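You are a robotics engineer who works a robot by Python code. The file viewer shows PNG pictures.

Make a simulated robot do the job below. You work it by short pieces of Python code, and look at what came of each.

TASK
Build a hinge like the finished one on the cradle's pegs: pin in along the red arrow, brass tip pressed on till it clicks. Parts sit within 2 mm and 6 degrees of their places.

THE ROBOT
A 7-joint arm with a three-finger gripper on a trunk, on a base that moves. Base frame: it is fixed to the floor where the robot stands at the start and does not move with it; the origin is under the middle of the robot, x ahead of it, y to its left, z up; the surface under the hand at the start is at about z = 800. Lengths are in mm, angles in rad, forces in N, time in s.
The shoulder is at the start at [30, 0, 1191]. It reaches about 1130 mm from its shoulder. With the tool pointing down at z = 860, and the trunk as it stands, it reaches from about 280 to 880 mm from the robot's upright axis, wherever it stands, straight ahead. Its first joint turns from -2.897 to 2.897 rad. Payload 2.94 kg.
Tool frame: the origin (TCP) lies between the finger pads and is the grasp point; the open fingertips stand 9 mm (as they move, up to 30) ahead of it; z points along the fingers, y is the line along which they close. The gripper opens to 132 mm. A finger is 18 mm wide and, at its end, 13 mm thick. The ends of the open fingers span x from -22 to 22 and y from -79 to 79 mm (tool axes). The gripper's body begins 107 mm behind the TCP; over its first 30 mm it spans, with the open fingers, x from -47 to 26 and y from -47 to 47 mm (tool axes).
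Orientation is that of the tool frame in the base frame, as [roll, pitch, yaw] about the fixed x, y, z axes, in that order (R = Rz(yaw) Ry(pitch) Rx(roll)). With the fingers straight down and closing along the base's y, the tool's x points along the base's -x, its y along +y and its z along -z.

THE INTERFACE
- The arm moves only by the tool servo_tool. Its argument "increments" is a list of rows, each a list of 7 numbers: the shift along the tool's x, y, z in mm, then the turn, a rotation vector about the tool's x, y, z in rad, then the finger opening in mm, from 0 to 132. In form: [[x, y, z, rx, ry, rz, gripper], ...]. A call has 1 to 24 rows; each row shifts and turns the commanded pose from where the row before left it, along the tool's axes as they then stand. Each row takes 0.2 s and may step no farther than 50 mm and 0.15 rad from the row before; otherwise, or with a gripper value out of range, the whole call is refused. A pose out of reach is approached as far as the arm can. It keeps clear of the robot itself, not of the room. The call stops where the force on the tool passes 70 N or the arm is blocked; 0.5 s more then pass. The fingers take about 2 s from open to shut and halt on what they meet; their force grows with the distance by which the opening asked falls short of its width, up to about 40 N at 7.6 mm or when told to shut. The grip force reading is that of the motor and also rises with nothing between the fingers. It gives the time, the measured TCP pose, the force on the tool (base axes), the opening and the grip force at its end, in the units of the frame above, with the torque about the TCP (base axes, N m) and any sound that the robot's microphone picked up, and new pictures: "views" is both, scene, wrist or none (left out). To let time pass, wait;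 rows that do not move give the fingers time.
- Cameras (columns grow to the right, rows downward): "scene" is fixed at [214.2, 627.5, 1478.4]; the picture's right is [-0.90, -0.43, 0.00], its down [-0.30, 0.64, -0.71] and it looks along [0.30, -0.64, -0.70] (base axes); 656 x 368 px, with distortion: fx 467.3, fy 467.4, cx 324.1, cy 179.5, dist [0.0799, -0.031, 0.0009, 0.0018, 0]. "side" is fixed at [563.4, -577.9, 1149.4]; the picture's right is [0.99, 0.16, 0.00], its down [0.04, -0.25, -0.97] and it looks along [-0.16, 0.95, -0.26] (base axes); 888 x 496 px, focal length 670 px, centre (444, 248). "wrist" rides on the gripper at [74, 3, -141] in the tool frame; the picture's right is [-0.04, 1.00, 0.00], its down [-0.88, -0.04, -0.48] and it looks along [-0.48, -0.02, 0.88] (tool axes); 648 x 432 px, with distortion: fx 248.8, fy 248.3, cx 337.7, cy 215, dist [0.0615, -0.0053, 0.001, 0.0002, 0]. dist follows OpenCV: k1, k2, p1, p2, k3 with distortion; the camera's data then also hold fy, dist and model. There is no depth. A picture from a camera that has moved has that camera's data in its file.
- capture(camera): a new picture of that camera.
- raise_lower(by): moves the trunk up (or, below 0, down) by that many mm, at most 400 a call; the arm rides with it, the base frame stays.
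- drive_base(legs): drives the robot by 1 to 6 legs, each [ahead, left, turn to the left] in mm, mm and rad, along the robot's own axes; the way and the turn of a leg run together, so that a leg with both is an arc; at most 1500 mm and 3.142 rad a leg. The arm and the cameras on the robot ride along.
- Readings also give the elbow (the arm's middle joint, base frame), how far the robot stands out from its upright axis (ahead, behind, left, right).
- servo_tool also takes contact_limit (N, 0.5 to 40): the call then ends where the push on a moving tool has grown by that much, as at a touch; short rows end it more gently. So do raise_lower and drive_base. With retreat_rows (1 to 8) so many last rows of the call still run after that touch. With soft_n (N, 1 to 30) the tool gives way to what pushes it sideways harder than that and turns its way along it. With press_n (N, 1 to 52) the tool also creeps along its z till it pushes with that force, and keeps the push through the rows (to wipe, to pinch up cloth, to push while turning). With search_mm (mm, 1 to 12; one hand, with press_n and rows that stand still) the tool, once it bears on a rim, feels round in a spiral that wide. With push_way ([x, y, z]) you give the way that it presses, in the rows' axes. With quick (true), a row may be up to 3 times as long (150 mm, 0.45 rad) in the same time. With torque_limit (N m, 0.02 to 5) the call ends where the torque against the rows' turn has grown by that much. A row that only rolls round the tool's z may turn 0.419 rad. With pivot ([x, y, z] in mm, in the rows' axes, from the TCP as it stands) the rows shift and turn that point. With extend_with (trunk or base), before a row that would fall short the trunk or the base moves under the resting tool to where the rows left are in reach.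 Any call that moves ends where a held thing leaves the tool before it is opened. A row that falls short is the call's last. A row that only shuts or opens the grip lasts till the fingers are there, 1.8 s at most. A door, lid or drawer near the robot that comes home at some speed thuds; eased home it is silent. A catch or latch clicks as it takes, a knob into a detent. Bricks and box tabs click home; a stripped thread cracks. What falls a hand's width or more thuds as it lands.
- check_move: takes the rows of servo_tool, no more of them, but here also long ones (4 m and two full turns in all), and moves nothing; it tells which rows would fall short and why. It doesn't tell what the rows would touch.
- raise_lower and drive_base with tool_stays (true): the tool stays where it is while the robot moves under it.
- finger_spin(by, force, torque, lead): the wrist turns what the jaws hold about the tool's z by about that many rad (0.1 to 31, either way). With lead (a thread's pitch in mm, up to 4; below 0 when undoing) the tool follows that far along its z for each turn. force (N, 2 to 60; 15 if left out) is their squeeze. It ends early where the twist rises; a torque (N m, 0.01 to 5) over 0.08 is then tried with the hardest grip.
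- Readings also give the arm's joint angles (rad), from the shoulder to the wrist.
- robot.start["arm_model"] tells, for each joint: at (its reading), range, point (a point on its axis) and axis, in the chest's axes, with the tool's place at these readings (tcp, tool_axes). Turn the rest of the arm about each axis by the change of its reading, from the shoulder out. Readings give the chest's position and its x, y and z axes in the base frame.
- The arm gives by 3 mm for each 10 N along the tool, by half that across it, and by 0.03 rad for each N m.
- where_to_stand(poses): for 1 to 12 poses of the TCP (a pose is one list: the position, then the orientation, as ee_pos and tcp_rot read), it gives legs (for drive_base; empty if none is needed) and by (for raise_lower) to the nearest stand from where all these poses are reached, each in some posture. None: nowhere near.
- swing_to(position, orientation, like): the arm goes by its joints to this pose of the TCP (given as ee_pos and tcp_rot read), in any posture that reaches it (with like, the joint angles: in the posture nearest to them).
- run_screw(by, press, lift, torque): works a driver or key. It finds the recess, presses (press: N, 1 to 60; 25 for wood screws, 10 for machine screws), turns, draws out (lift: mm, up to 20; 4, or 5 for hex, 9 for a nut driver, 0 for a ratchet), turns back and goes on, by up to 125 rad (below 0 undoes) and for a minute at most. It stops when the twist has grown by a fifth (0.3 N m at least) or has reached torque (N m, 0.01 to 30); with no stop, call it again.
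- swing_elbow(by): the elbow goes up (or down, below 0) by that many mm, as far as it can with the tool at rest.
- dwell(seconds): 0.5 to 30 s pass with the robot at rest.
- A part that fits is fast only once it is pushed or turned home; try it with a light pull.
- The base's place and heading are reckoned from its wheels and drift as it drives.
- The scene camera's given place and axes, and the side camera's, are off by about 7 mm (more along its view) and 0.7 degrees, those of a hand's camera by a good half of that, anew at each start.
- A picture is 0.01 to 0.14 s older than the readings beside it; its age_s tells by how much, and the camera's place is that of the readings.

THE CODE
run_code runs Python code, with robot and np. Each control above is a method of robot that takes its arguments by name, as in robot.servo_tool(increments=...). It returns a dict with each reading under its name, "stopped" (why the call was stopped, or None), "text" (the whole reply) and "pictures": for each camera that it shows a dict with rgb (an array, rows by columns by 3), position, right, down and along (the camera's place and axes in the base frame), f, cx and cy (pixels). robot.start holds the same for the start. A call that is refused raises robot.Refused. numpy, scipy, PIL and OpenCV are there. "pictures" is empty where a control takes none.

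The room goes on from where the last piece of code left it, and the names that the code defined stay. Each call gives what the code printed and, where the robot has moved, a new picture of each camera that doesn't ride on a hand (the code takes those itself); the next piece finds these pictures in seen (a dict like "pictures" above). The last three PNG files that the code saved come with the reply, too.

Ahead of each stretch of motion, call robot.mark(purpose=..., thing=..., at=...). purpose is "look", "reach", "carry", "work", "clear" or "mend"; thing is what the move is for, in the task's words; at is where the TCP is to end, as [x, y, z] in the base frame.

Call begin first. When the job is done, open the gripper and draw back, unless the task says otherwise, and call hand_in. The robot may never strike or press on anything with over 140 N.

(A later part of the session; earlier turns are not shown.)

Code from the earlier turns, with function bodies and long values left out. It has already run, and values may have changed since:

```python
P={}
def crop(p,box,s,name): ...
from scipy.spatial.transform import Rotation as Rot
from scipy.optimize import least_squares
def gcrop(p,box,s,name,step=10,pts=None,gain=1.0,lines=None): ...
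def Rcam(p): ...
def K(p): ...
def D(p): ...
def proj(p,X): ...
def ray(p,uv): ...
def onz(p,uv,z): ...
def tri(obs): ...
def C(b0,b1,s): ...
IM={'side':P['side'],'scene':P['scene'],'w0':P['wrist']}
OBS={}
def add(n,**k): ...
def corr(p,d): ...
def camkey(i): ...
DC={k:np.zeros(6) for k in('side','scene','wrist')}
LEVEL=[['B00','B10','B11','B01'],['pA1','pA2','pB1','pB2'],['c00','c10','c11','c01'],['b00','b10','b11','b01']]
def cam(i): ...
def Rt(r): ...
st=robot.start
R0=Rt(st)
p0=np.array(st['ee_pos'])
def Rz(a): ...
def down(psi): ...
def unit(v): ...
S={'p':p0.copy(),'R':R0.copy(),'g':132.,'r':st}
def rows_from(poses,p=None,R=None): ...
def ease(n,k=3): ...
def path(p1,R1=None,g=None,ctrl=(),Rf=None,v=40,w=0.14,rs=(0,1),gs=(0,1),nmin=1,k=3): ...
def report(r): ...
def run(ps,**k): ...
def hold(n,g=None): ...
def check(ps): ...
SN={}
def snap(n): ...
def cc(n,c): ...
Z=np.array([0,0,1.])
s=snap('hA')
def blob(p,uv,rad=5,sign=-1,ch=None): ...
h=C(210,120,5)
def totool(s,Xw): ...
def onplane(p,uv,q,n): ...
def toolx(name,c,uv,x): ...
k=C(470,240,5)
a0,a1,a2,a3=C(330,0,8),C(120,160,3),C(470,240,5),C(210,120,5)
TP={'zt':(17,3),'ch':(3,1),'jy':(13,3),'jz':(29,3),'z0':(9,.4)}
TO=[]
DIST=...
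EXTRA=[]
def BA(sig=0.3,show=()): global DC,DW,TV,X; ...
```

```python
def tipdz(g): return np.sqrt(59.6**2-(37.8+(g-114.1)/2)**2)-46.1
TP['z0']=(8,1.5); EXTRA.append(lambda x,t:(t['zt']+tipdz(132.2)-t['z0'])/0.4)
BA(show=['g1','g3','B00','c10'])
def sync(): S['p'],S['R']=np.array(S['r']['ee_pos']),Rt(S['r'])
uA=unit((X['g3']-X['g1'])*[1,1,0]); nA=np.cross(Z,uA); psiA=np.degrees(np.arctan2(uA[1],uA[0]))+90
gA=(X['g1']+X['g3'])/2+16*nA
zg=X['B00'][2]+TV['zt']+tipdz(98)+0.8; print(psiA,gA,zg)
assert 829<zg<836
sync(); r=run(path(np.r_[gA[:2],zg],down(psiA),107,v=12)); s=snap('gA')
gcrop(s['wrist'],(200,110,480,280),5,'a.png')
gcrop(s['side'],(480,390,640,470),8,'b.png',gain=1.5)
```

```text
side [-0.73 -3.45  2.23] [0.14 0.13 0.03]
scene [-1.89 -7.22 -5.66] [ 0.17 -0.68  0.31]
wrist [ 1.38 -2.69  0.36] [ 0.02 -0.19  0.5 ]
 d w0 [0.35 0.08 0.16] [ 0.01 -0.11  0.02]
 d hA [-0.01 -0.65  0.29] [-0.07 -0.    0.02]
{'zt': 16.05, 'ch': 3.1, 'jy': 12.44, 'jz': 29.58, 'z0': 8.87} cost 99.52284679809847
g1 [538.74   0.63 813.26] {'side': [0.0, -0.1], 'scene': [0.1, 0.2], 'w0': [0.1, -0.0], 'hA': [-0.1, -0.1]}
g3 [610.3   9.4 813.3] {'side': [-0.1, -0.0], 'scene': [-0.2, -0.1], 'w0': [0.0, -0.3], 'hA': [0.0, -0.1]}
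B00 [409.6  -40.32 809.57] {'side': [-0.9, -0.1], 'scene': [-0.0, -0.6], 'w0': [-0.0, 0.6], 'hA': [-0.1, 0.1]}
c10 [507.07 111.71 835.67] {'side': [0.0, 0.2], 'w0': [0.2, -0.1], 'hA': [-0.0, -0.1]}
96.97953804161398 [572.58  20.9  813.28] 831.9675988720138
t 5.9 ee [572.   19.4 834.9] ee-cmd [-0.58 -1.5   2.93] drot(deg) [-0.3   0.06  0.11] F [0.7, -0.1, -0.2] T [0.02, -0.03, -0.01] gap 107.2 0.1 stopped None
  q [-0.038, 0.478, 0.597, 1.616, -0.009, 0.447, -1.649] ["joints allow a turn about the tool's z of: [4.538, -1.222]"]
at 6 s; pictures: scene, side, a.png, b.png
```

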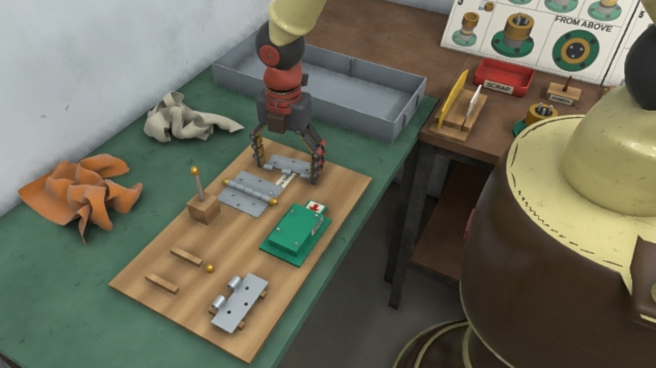

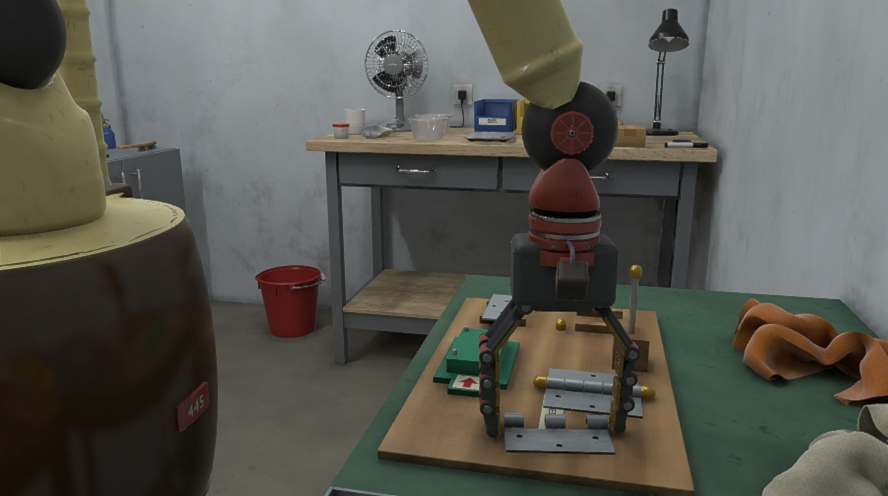

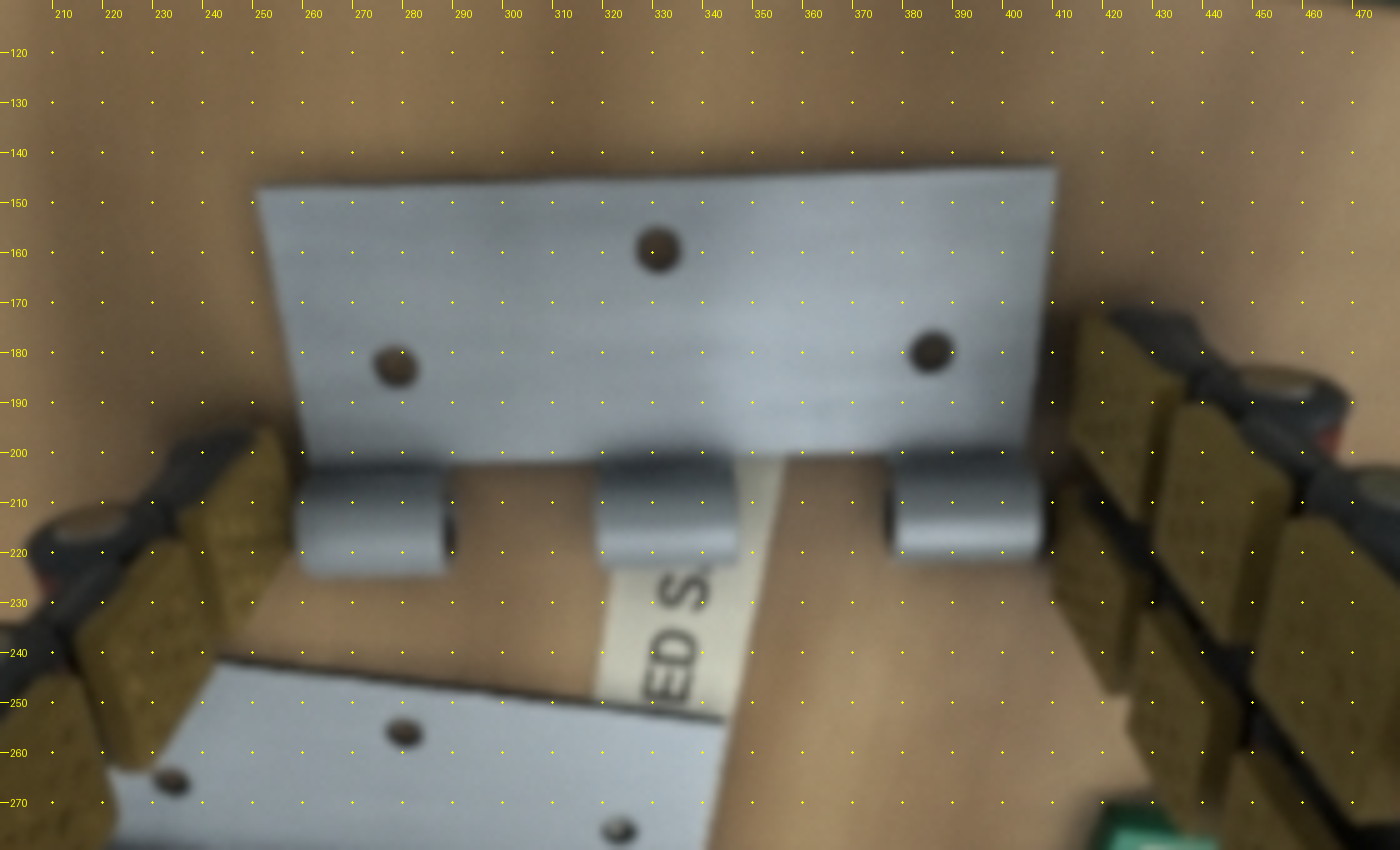

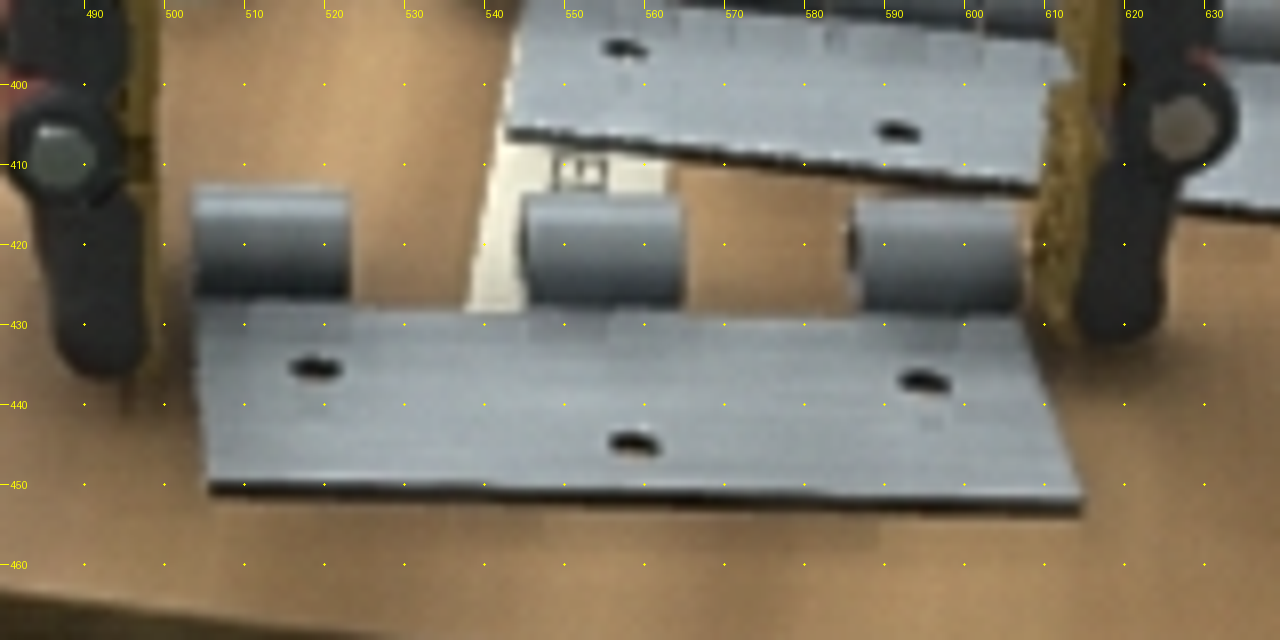

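```python
IM['gA']=s['wrist']; h=C(200,110,5)
for n,uv,rd in[('g1',(931,352),7),('g2',(658,250),7),('g3',(396,367),7),('f1',(618,830),5),('f2',(404,733),6),('f3',(171,782),5)]:
    add(n,gA=blob(s['wrist'],h(*uv),rd))
add('m0',gA=h(1058,166)); add('m1',gA=h(256,188))
for n in OBS:
    if 'gA' in OBS[n]: print(n,proj(cam('gA'),X[n])[0]-OBS[n]['gA'])
k=C(480,390,8)
print(toolx('gA','side',k(63,156),24),toolx('gA','side',k(1183,127),11),toolx('hA','side',a2(85,595),24),toolx('hA','side',a2(843,584),11))
gcrop(s['wrist'],(0,0,648,432),2,'a.png',step=50,pts=proj(cam('gA'),np.array(list(X.values()))))
print(s['wrist']['position'],totool(s,s['wrist']['position']),totool(SN['hA'],SN['hA']['wrist']['position']),totool(SN['w0'],P['wrist']['position']))
print(r['text'])
```

```text
g1 [-0.68  0.15]
g2 [-0.42  0.4 ]
g3 [0.19 0.43]
m0 [-1.49  0.34]
m1 [0.42 1.34]
f1 [-0.09 -0.25]
f2 [ 0.26 -0.08]
f3 [ 0.54 -0.1 ]
[ 24.    66.12 -10.44] [ 11.   -65.72 -10.39] [ 24.    69.46 -14.13] [ 11.   -69.43 -12.95]
[577.3 -52.8 974.9] [  73.      3.88 -139.63] [  71.57    2.88 -140.31] [  74.48    3.77 -138.85]
time: 5.9
ee_pos: [572.0, 19.4, 834.9]
tcp_rot: [3.14, -0.005, -1.447]
wrist_force: [0.7, -0.1, -0.2]
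ft_torque: [0.02, -0.03, -0.01]
finger_gap: 107.2
grip_force: 0.1
joint angles: [-0.038, 0.478, 0.597, 1.616, -0.009, 0.447, -1.649]
elbow: [349.8, 12.5, 1460.6]
joints allow a turn about the tool's z of: [4.538, -1.222]
trunk travel left (down, up): [-255.0, 285.0]
robot x, y, heading: [1.2, 1.2, -0.002]
stands out: [647.0, 270.0, 275.0, 270.0]
chest position: [5.1, 1.7, 1189.9]
chest axes: [[1.0, 0.0, -0.0051], [0.0, 1.0, -0.001], [0.0051, 0.001, 1.0]]
at 6 s; pictures: a.png
```

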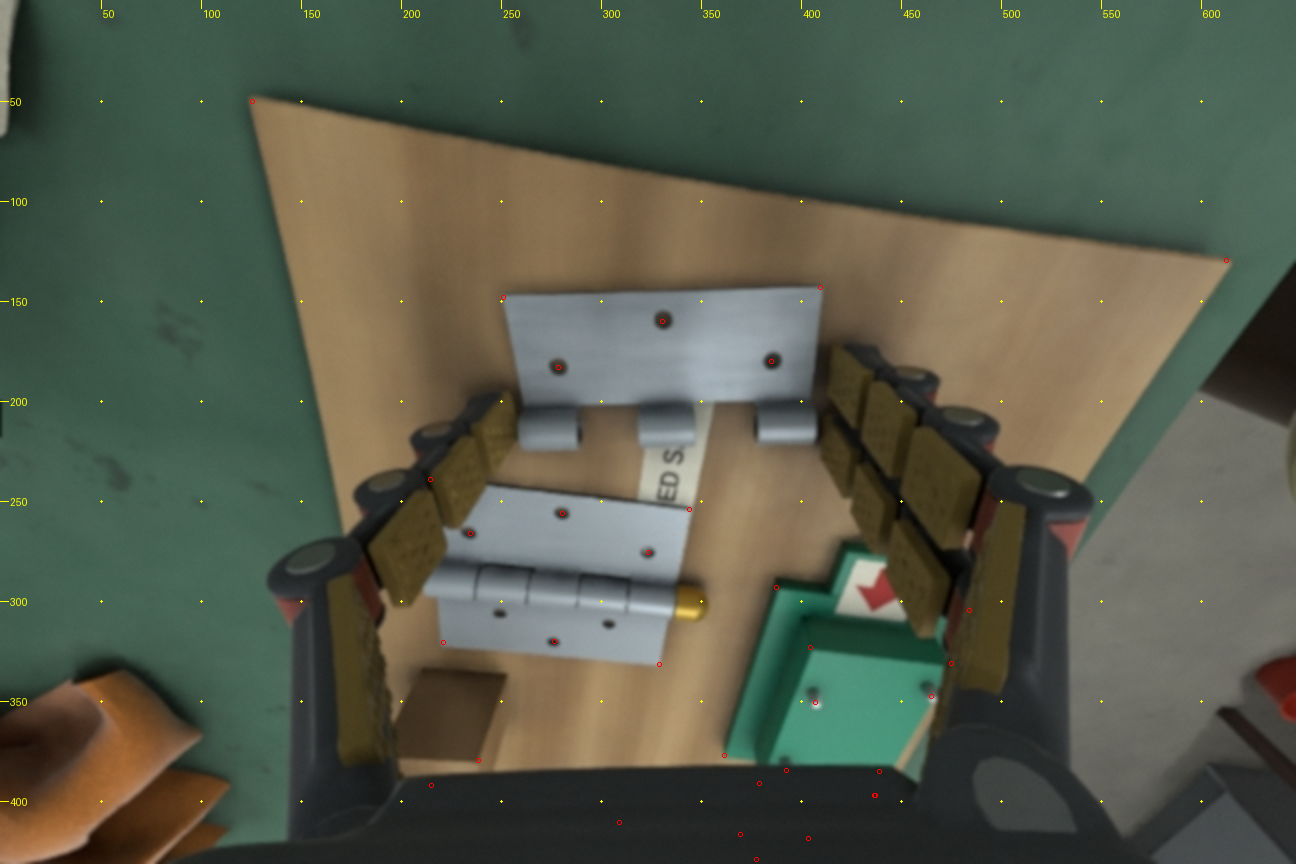

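```python
AM=st['arm_model']
def fkq(q):
    p=np.array(AM['tcp']);R=np.array(AM['tool_axes']).T
    for i in range(6,-1,-1):
        Q=Rot.from_rotvec(unit(AM['axis'][i])*(q[i]-AM['at'][i])).as_matrix(); c=np.array(AM['point'][i]); p=c+Q@(p-c); R=Q@R
    return p,R
def fk(r):
    p,R=fkq(r['joint angles']); Cx=np.array(r['chest axes']).T; return np.array(r['chest position'])+Cx@p,Cx@R
rv=lambda A,B:np.degrees(Rot.from_matrix(A@B.T).as_rotvec())
for n,rr in[('w0',st),('gA',r)]:
    p,R=fk(rr); print(n,'fk',p,'read',rr['ee_pos'],rv(R,Rt(rr)))
for n in['w0','hA','gA']:
    print(n,(Rcam(SN[n]['wrist'])@SN[n]['R']).round(4).tolist())
r2=robot.capture(camera='wrist'); print({k:v for k,v in r2.items() if k!='pictures'}, r2['pictures']['wrist']['position'])
print(st['pictures']['wrist']['position'],P['wrist']['position'])
```

```text
w0 fk [ 447.56 -113.67 1132.26] read [451.8, -114.2, 1131.1] [ 0.01 -0.21  0.04]
gA fk [567.93  20.59 836.68] read [572.0, 19.4, 834.9] [ 0.04 -0.16  0.03]
w0 [[-0.0424, 0.9991, 0.0006], [-0.8781, -0.037, -0.477], [-0.4767, -0.0208, 0.8789]]
hA [[-0.0437, 0.999, -0.0029], [-0.8803, -0.0399, -0.4727], [-0.4724, -0.0181, 0.8812]]
gA [[-0.0436, 0.9991, -0.0008], [-0.8787, -0.0387, -0.4759], [-0.4754, -0.0201, 0.8796]]
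{'stopped': None, 'text': 'taken', 'taken': ''} [577.3 -52.8 974.9]
[ 377.6 -110.3 1270.1] [ 377.6 -110.3 1270.1]
at 6 s; pictures: none, as the robot has not moved
```

```python
def ortho(R): U,_,V=np.linalg.svd(R); return U@V
MP=np.array([73.7,3.2,-140.6]); MR=ortho(sum(Rcam(SN[n]['wrist'])@SN[n]['R'] for n in['w0','hA','gA']))
def mount(d): return MP+d[:3], Rot.from_rotvec(d[3:]).as_matrix()@MR
def wcam(p,R,d=None):
    mp,mr=mount(DC['wrist'] if d is None else d); q={k:P['wrist'][k] for k in('f','fy','cx','cy','dist')}
    q['position']=p+R@mp; q['right'],q['down'],q['along']=mr@R.T; return q
def prior_pose(n):
    s=SN[n]; Rw=ortho(Rcam(s['wrist'])).T@MR; R=ortho(s['R']+Rw); pw=s['wrist']['position']-R@MP
    return 0.6*s['p']+0.4*pw,R
h=C(0,0,2); add('B10',gA=h(250,96)); add('B00',gA=h(1232,262))
for n in['pA1','pB1']: add(n,gA=blob(SN['gA']['wrist'],proj(cam('gA'),X[n])[0]+[0,1],3,sign=1,ch=[1,0,0]))
add('f4',gA=blob(SN['gA']['wrist'],h(553,642),4))
DC['wrist']=np.zeros(6); POSE={}
def BA(sig=0.3,show=()):
    global DC,X,TV,POSE
    names=[n for n in OBS if len(OBS[n])>1]; ni={n:j for j,n in enumerate(names)}
    wims=sorted({i for n in names for i in OBS[n] if camkey(i)=='wrist'}|{t[0] for t in TO}); pp={i:prior_pose(i) for i in wims}
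    c0=lambda i:wcam(*pp[i]) if i in pp else corr(P[i],DC[i])
    X0=np.array([X[n] if n in X else tri([(c0(i),uv) for i,uv in OBS[n].items()])[0] for n in names])
    ks=['side','scene','wrist']; nw=len(wims); o=18+6*nw; tk=list(TP); o2=o+len(tk); tm=np.array([TP[k] for k in tk],float)
    ims=['side','scene']+wims
    idx={i:[j for j,n in enumerate(names) if i in OBS[n]] for i in ims}
    uvs={i:np.array([OBS[names[j]][i] for j in idx[i]]) for i in ims}
    def poses(v): return {i:(pp[i][0]+v[18+6*j:21+6*j],Rot.from_rotvec(v[21+6*j:24+6*j]).as_matrix()@pp[i][1]) for j,i in enumerate(wims)}
    def f(v):
        Xs=v[o2:].reshape(-1,3); r=[]; t=dict(zip(tk,v[o:o2])); po=poses(v)
        cs={'side':corr(P['side'],v[:6]),'scene':corr(P['scene'],v[6:12]),**{i:wcam(*po[i],v[12:18]) for i in wims}}
        for i in ims:
            if idx[i]: r.append(((proj(cs[i],Xs[idx[i]])-uvs[i])/sig).ravel())
        for n,c,uv,fn in TO:
            r.append((proj(cs[n if c=='wrist' else c],po[n][0]+po[n][1]@np.array(fn(t)))[0]-uv)/0.7)
        for k,(a,b) in enumerate([(5,.008),(5,.008),(2.5,.0045)]):
            r.append(v[6*k:6*k+3]/np.array([a,a,1.5*a])); r.append(v[6*k+3:6*k+6]/b)
        w=v[18:o].reshape(-1,6); r.append((w/np.array([.5,.5,.5,.002,.002,.002])).ravel())
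        r.append((v[o:o2]-tm[:,0])/tm[:,1])
        for L in LEVEL:
            z=np.array([Xs[ni[n],2] for n in L]); r.append((z-z.mean())/0.15)
        r.append([(np.linalg.norm(Xs[ni[a]]-Xs[ni[b]])-d)/(0.2+d*.002) for a,b,d in DIST])
        for e in EXTRA: r.append(np.atleast_1d(e(lambda n:Xs[ni[n]],t)))
        return np.concatenate(r)
    s=least_squares(f,np.concatenate([DC[k] for k in ks]+[np.zeros(6*nw),tm[:,0],X0.ravel()]),loss='soft_l1',f_scale=2,x_scale='jac',max_nfev=12)
    DC={k:s.x[6*j:6*j+6] for j,k in enumerate(ks)}; TV=dict(zip(tk,s.x[o:o2])); POSE.update(poses(s.x))
    X=dict(zip(names,s.x[o2:].reshape(-1,3)))
    for k in ks: print(k,DC[k][:3],np.degrees(DC[k][3:]))
    for k in wims: print(' pose',k,POSE[k][0],'minus reading',POSE[k][0]-SN[k]['p'],rv(POSE[k][1],SN[k]['R']))
    print({k:round(float(v),2) for k,v in TV.items()},'cost',s.cost)
    for n in show: print(n,X[n],{i:np.round(proj(cam(i),X[n])[0]-uv,1).tolist() for i,uv in OBS[n].items()})
def cam(i): return corr(P[i],DC[i]) if i in('side','scene') else wcam(*POSE.get(i,prior_pose(i)))
k=C(480,390,8)
TO.append(('gA','side',k(63,156),lambda t:[24,53.6+t['jy'],t['zt']+tipdz(107.2)-t['jz']]))
TO.append(('gA','side',k(1183,127),lambda t:[11,-53.6-t['jy'],t['zt']+tipdz(107.2)-t['jz']]))
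BA(show=['pA1','pA2','pB1','pB2','c10','g1','g2','g3','m0','m1','B00','B10'])
```

```text
side [-0.87 -3.92  0.76] [ 0.18  0.13 -0.02]
scene [-1.43 -7.59 -5.61] [ 0.19 -0.67  0.32]
wrist [1.53 1.75 2.84] [-0.02 -0.15  0.59]
 pose gA [571.63  19.83 833.8 ] minus reading [-0.37  0.43 -1.1 ] [ 0.02 -0.04  0.08]
 pose hA [574.23  17.42 883.22] minus reading [ 0.03  0.02 -0.18] [-0.1   0.12 -0.08]
 pose w0 [ 451.57 -113.51 1131.04] minus reading [-0.23  0.69 -0.06] [ 0.01 -0.04  0.07]
{'zt': 17.3, 'ch': 2.99, 'jy': 12.59, 'jz': 30.64, 'z0': 8.35} cost 64.80660446276383
pA1 [456.68 126.08 841.58] {'side': [0.0, 0.0], 'scene': [0.1, -0.0], 'w0': [0.1, -0.1], 'hA': [-0.0, 0.1], 'gA': [-0.0, -0.2]}
pA2 [460.92 198.   841.51] {'side': [0.1, -0.6], 'scene': [-0.1, -0.0], 'w0': [-0.1, -0.1], 'hA': [0.1, -0.2]}
pB1 [501.43 135.49 841.57] {'side': [-0.0, 0.1], 'scene': [0.3, -0.1], 'w0': [0.0, -0.2], 'hA': [-0.0, -0.0], 'gA': [-0.2, 0.0]}
pB2 [504.39 183.35 841.53] {'side': [0.1, -0.1], 'scene': [0.1, -0.0], 'w0': [0.2, 0.0], 'hA': [0.0, -0.1]}
c10 [506.96 111.25 835.44] {'side': [0.1, 0.2], 'w0': [0.1, -0.2], 'hA': [-0.0, -0.0]}
g1 [538.7    0.15 812.95] {'side': [0.1, -0.1], 'scene': [0.1, 0.2], 'w0': [0.0, 0.0], 'hA': [-0.1, -0.1], 'gA': [0.1, 0.0]}
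g2 [576.29 -10.45 813.02] {'side': [0.1, -0.1], 'scene': [-0.0, 0.2], 'w0': [0.2, -0.1], 'hA': [-0.0, -0.1], 'gA': [0.1, -0.1]}
g3 [610.3    8.92 812.97] {'side': [-0.0, -0.1], 'scene': [-0.2, -0.1], 'w0': [0.0, -0.3], 'hA': [-0.1, -0.0], 'gA': [0.1, -0.0]}
m0 [527.66 -25.3  812.41] {'side': [-0.2, -0.3], 'scene': [0.4, 0.3], 'w0': [0.1, -0.0], 'hA': [-0.3, -0.2], 'gA': [-0.1, -0.0]}
m1 [627.09 -13.28 812.89] {'side': [0.3, 0.1], 'scene': [0.1, -0.4], 'w0': [0.3, 0.0], 'hA': [0.1, -0.2], 'gA': [0.1, 0.2]}
B00 [409.48 -40.59 809.19] {'side': [-0.6, -0.0], 'scene': [-0.1, -0.5], 'w0': [0.0, 0.6], 'hA': [-0.0, 0.4], 'gA': [0.0, -0.2]}
B10 [688.44 -57.18 809.27] {'side': [0.0, 0.1], 'scene': [-0.1, -0.0], 'w0': [-0.0, 0.1], 'hA': [-0.0, -0.0], 'gA': [0.0, 0.1]}
at 6 s; pictures: none, as the robot has not moved
```

```python
S['p'],S['R']=POSE['gA'][0].copy(),POSE['gA'][1].copy()
r=run([(S['p']+[0.4,0,-0.4],S['R'],101)]+[(S['p']+[0.4,0,-0.4],S['R'],92)]); s=snap('cA')
gcrop(s['wrist'],(200,110,480,280),5,'a.png')
gcrop(s['side'],(480,390,640,470),8,'b.png',gain=1.5)
```

```text
t 7.5 ee [572.   19.3 832.9] ee-cmd [-0.03 -0.53 -0.5 ] drot(deg) [ 0.36  0.26 -0.08] F [-1.6, 0.1, 3.5] T [0.0, -0.14, -0.01] gap 99.5 35.7 stopped None
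  q [-0.035, 0.48, 0.595, 1.613, 0.003, 0.454, -1.663] ["joints allow a turn about the tool's z of: [4.538, -1.222]"]
at 8 s; pictures: scene, side, a.png, b.png
```

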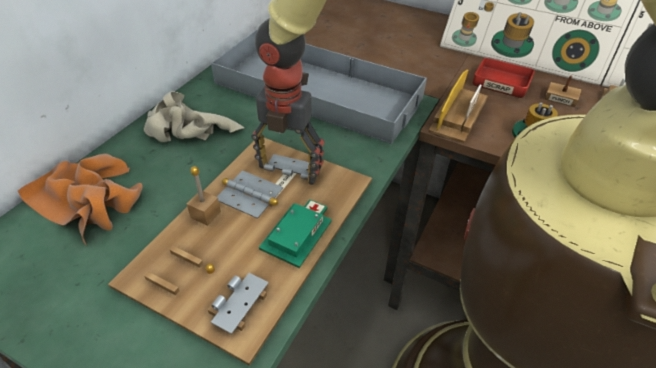

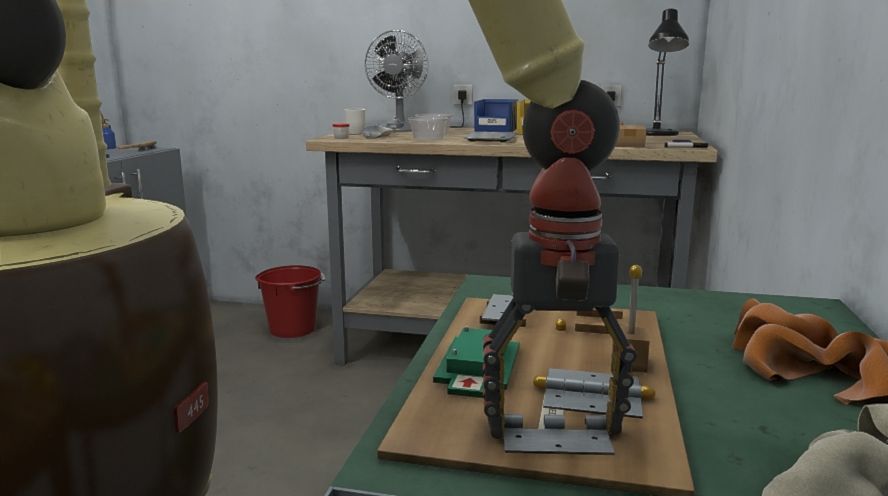

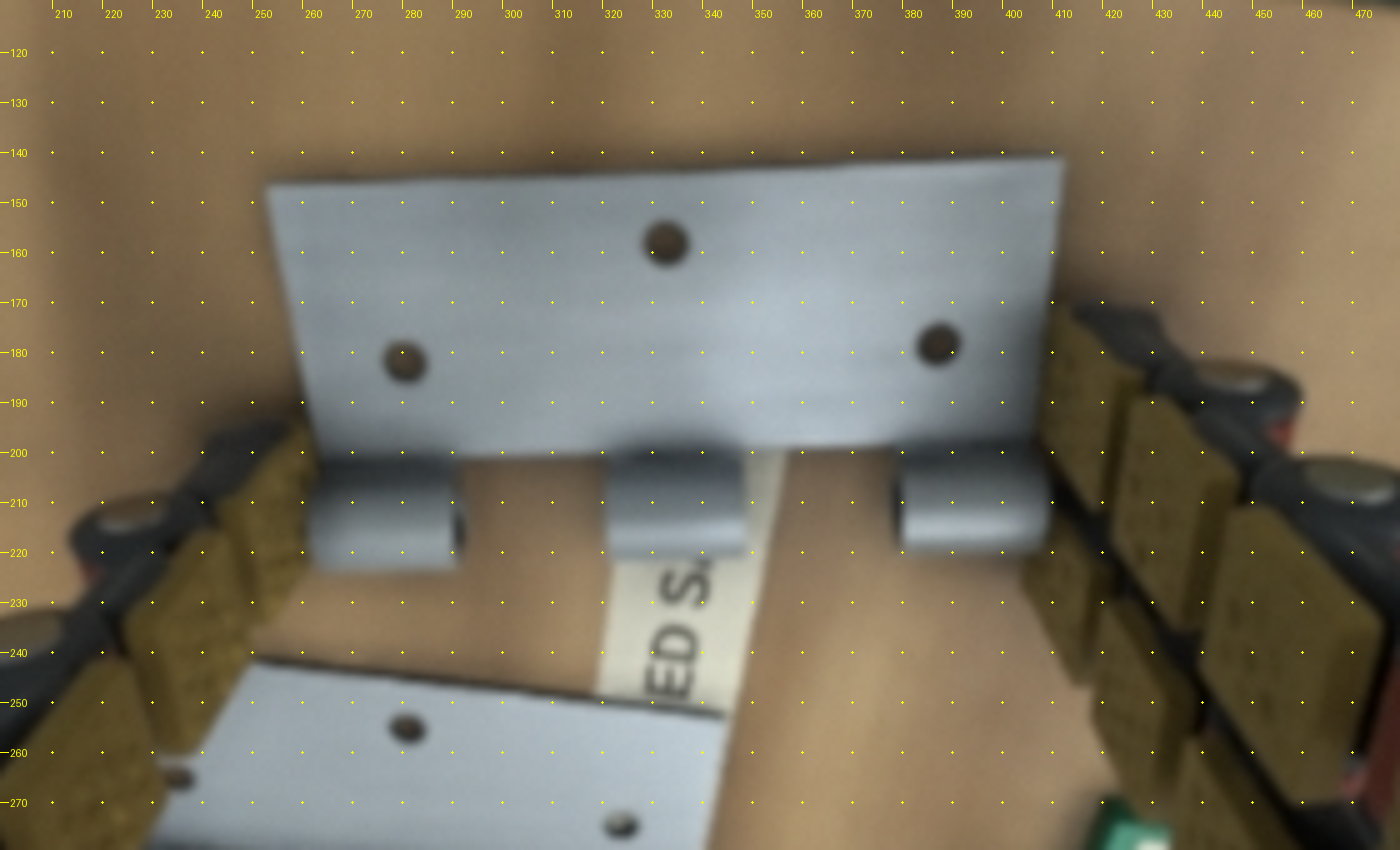

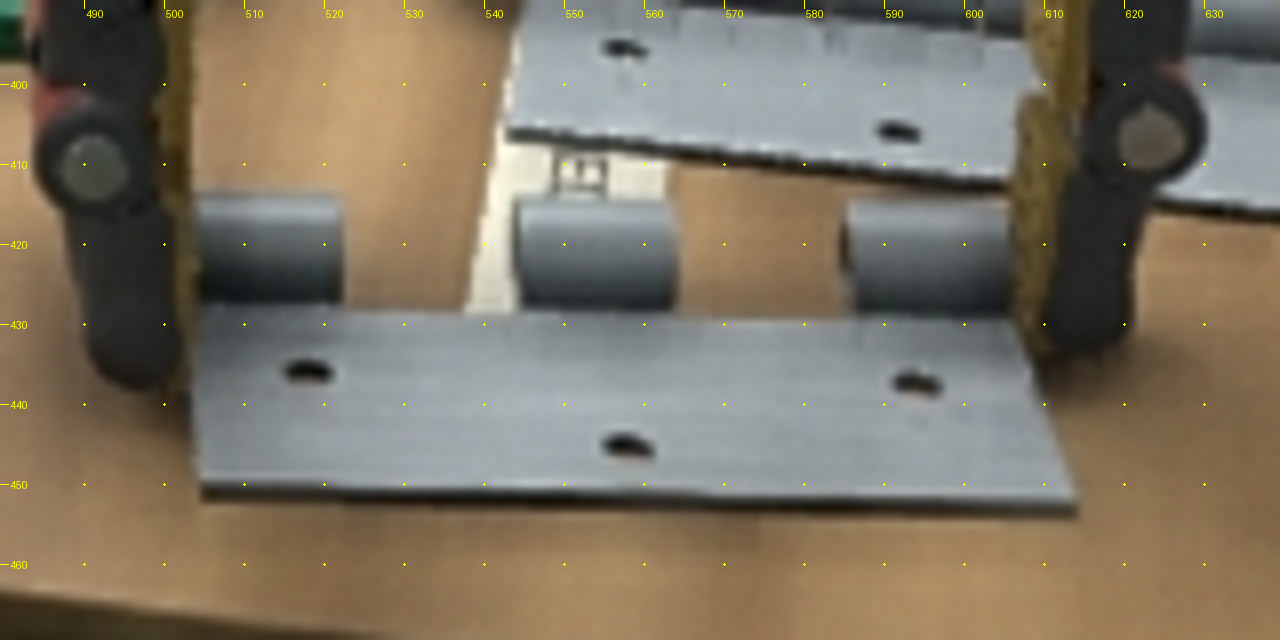

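```python
def pnp_tool(n,obs,sig=0.25,prior=None,ps=(.6,.002)):
    p,R=prior or prior_pose(n); Xs=np.array([X[k] if isinstance(k,str) else k for k,_ in obs]); uv=np.array([u for _,u in obs])
    g=lambda v:(p+v[:3],Rot.from_rotvec(v[3:]).as_matrix()@R)
    f=lambda v:np.r_[((proj(wcam(*g(v)),Xs)-uv)/sig).ravel(),v[:3]/ps[0],v[3:]/ps[1]]
    o=least_squares(f,np.zeros(6),loss='soft_l1',f_scale=2,x_scale=[1,1,1,.003,.003,.003]); POSE[n]=g(o.x)
    print('pose',n,POSE[n][0],'-cmd',POSE[n][0]-SN[n]['pc'],rv(POSE[n][1],SN[n]['Rc']),'-read',POSE[n][0]-SN[n]['p'],'res',(o.fun[:-6]*sig).round(1)); return POSE[n]
h=C(200,110,5); w=s['wrist']
pc,Rc=pnp_tool('cA',[(n,blob(w,proj(cam('gA'),X[n])[0],rd)) for n,rd in[('f1',5),('f2',6),('f4',4)]]+[(n,blob(w,proj(cam('gA'),X[n])[0],3,1,[1,0,0])) for n in('pA1','pB1')])
uvA=[blob(w,h(*uv),7) for uv in[(938,344),(666,243),(405,362)]]
HA=np.array([onz(cam('cA'),uv,812.98) for uv in uvA]); HAt=(HA-pc)@Rc; print(HA,HAt,np.linalg.norm(HA[0]-HA[2]))
def frame(a,b,up):
    y=unit(b-a); z=unit(up-(up@y)*y); return np.c_[np.cross(y,z),y,z]
V=unit((X['pA2']-X['pA1']+X['pB2']-X['pB1']+.3*(X['B01']-X['B00']+X['B11']-X['B10']))*[1,1,0]); U=np.cross(V,Z); RC=np.c_[U,V,Z]; print(V,np.degrees(np.arctan2(U[1],U[0])))
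Ft=frame(HAt[2],HAt[0],Z@Rc); Rg=RC@Ft.T
mA=(X['pA1']+X['pA2'])/2
pg=np.r_[mA[:2],835.5+3.5]-Rg@((HAt[0]+HAt[2])/2); print(pg,rv(Rg,down(-3.5)))
assert np.linalg.norm(rv(Rg,down(-3.5)))<2
robot.mark(purpose='carry',thing='three-knuckle hinge leaf',at=pg.tolist())
hv=pg+[0,0,12]
r=run(path(hv,Rg,ctrl=[S['p']+[0,0,95],hv+[0,0,55]],rs=(.1,.92),v=25)); s=snap('oA')
gcrop(s['wrist'],(190,110,480,300),5,'a.png',pts=proj(cam('oA'),np.array(list(X.values()))))
gcrop(s['side'],(400,290,530,400),9,'b.png',gain=1.5)
```

```text
pose cA [571.86  20.53 833.67] -cmd [-0.16  0.71  0.27] [ 0.41 -0.14 -0.08] -read [-0.14  1.23  0.77] res [ 0.1  0.2 -0.1 -0.1 -0.   0.2 -0.5 -3.1  0.6  1.1]
[[538.41  -0.25 812.98]
 [575.67 -10.56 812.98]
 [609.36   8.87 812.98]] [[ 16.54  35.82  20.57]
 [ 31.37   0.12  20.62]
 [ 16.25 -35.72  20.74]] 71.53797220509915
[ 0.06  1.   -0.  ] -3.329117919794004
[475.11 161.02 859.69] [-0.15 -0.11 -0.06]
t 11.5 ee [475.  162.4 873.5] ee-cmd [-0.11  1.38  1.81] drot(deg) [ 0.41  0.15 -0.08] F [0.6, -0.3, -1.1] T [0.02, 0.0, 0.02] gap 99.5 38.9 stopped None
  q [-0.344, 0.284, 0.641, 1.808, 0.017, 0.403, 0.389] ["joints allow a turn about the tool's z of: [2.618, -3.316]"]
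at 11 s; pictures: scene, side, a.png, b.png
```

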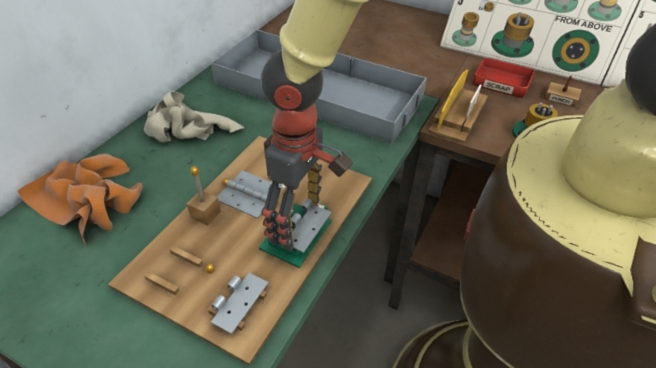

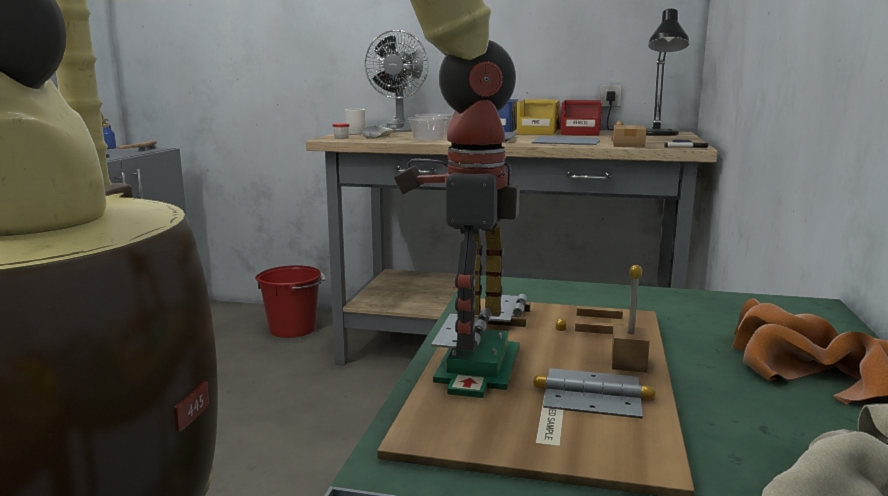

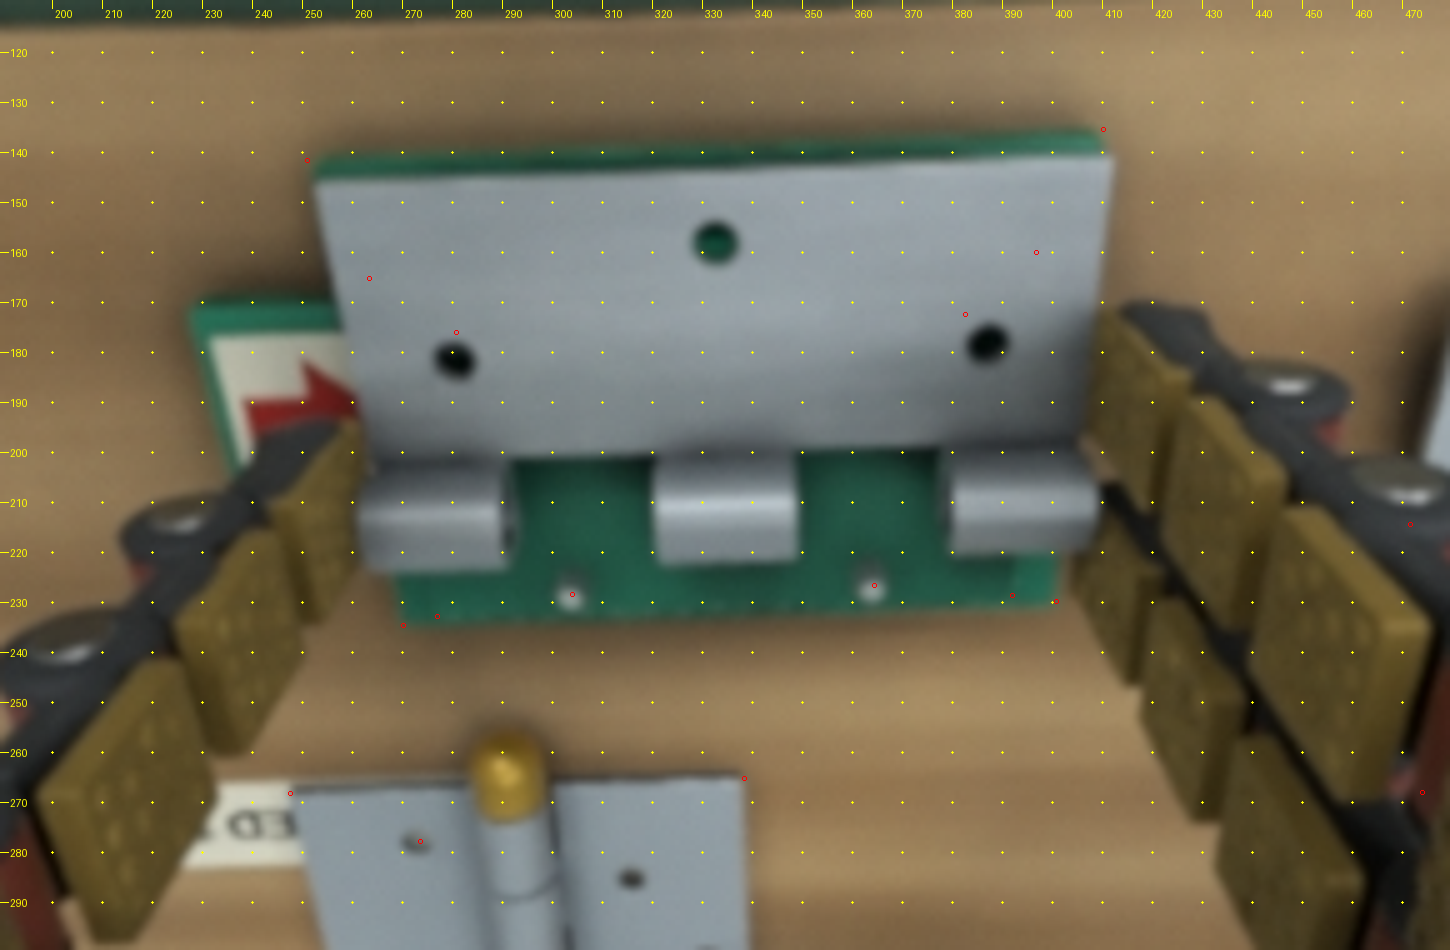

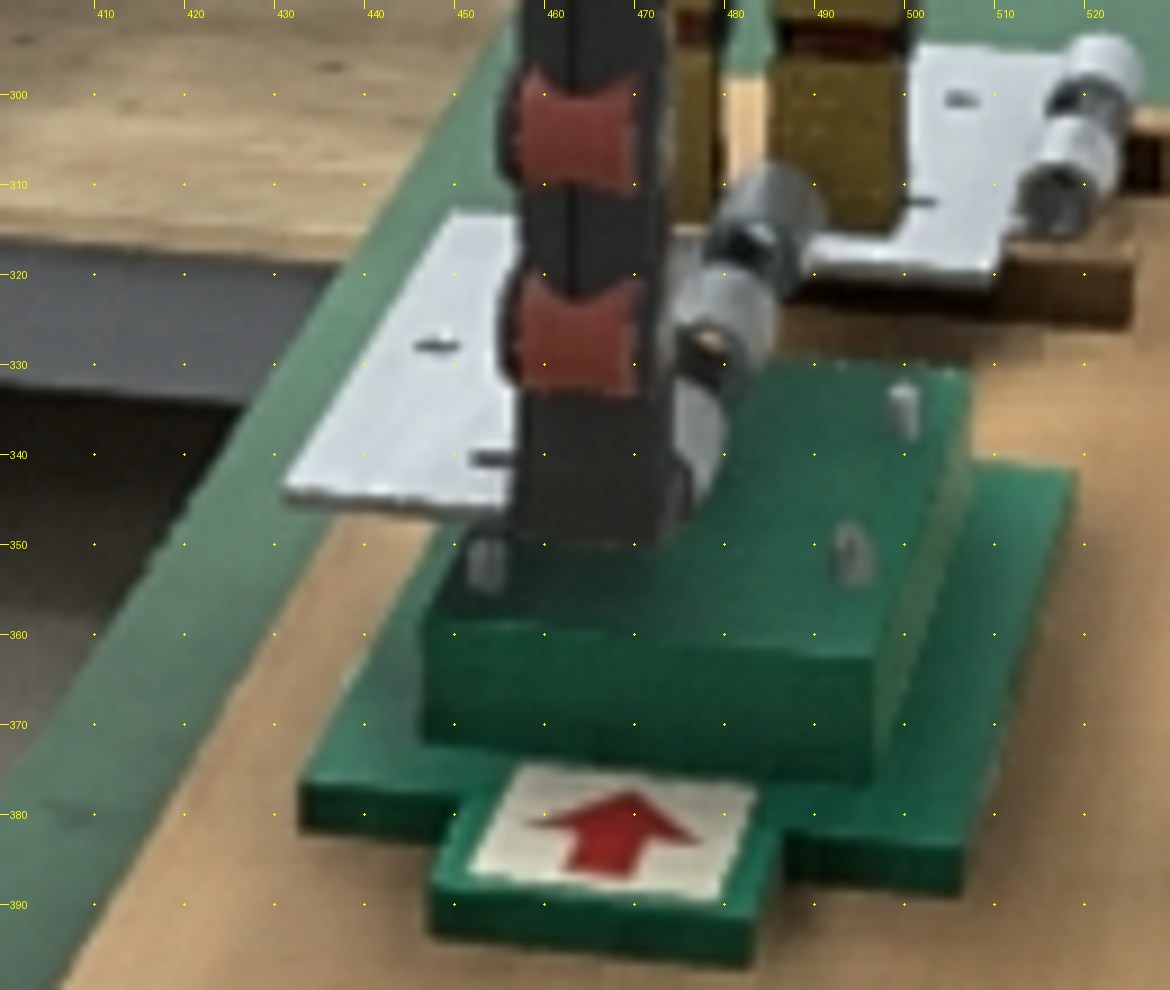

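```python
w=s['wrist']; h=C(190,110,5)
for n,uv in dict(pB1=(570,599),pB2=(872,591)).items(): add(n,oA=blob(w,h(*uv),4,1,[1,0,0])); print(OBS[n]['oA'],h(*uv))
add('b10',oA=h(400,626)); add('b11',oA=h(1055,604)); add('b01',oA=h(1101,129)); add('F01',oA=h(741,778))
for n,rd in dict(f1=4.5,f4=4,f2=4,h2=6,h3=6).items(): add(n,oA=blob(w,proj(cam('oA'),X[n])[0],rd))
gcrop(w,(130,30,648,390),3,'a.png',step=50,pts=[o['oA'] for o in OBS.values() if 'oA' in o])
print([np.array(blob(w,uv,7))-uv for uv in uvA])
```

```text
(np.float64(303.52196202599583), np.float64(229.03655943761473)) (303.5, 229.3)
(np.float64(363.8878927442374), np.float64(227.32260442557583)) (363.9, 227.7)
[array([-0.13, -0.22]), array([-0.1 , -0.24]), array([-0.01, -0.38])]
at 11 s; pictures: a.png
```

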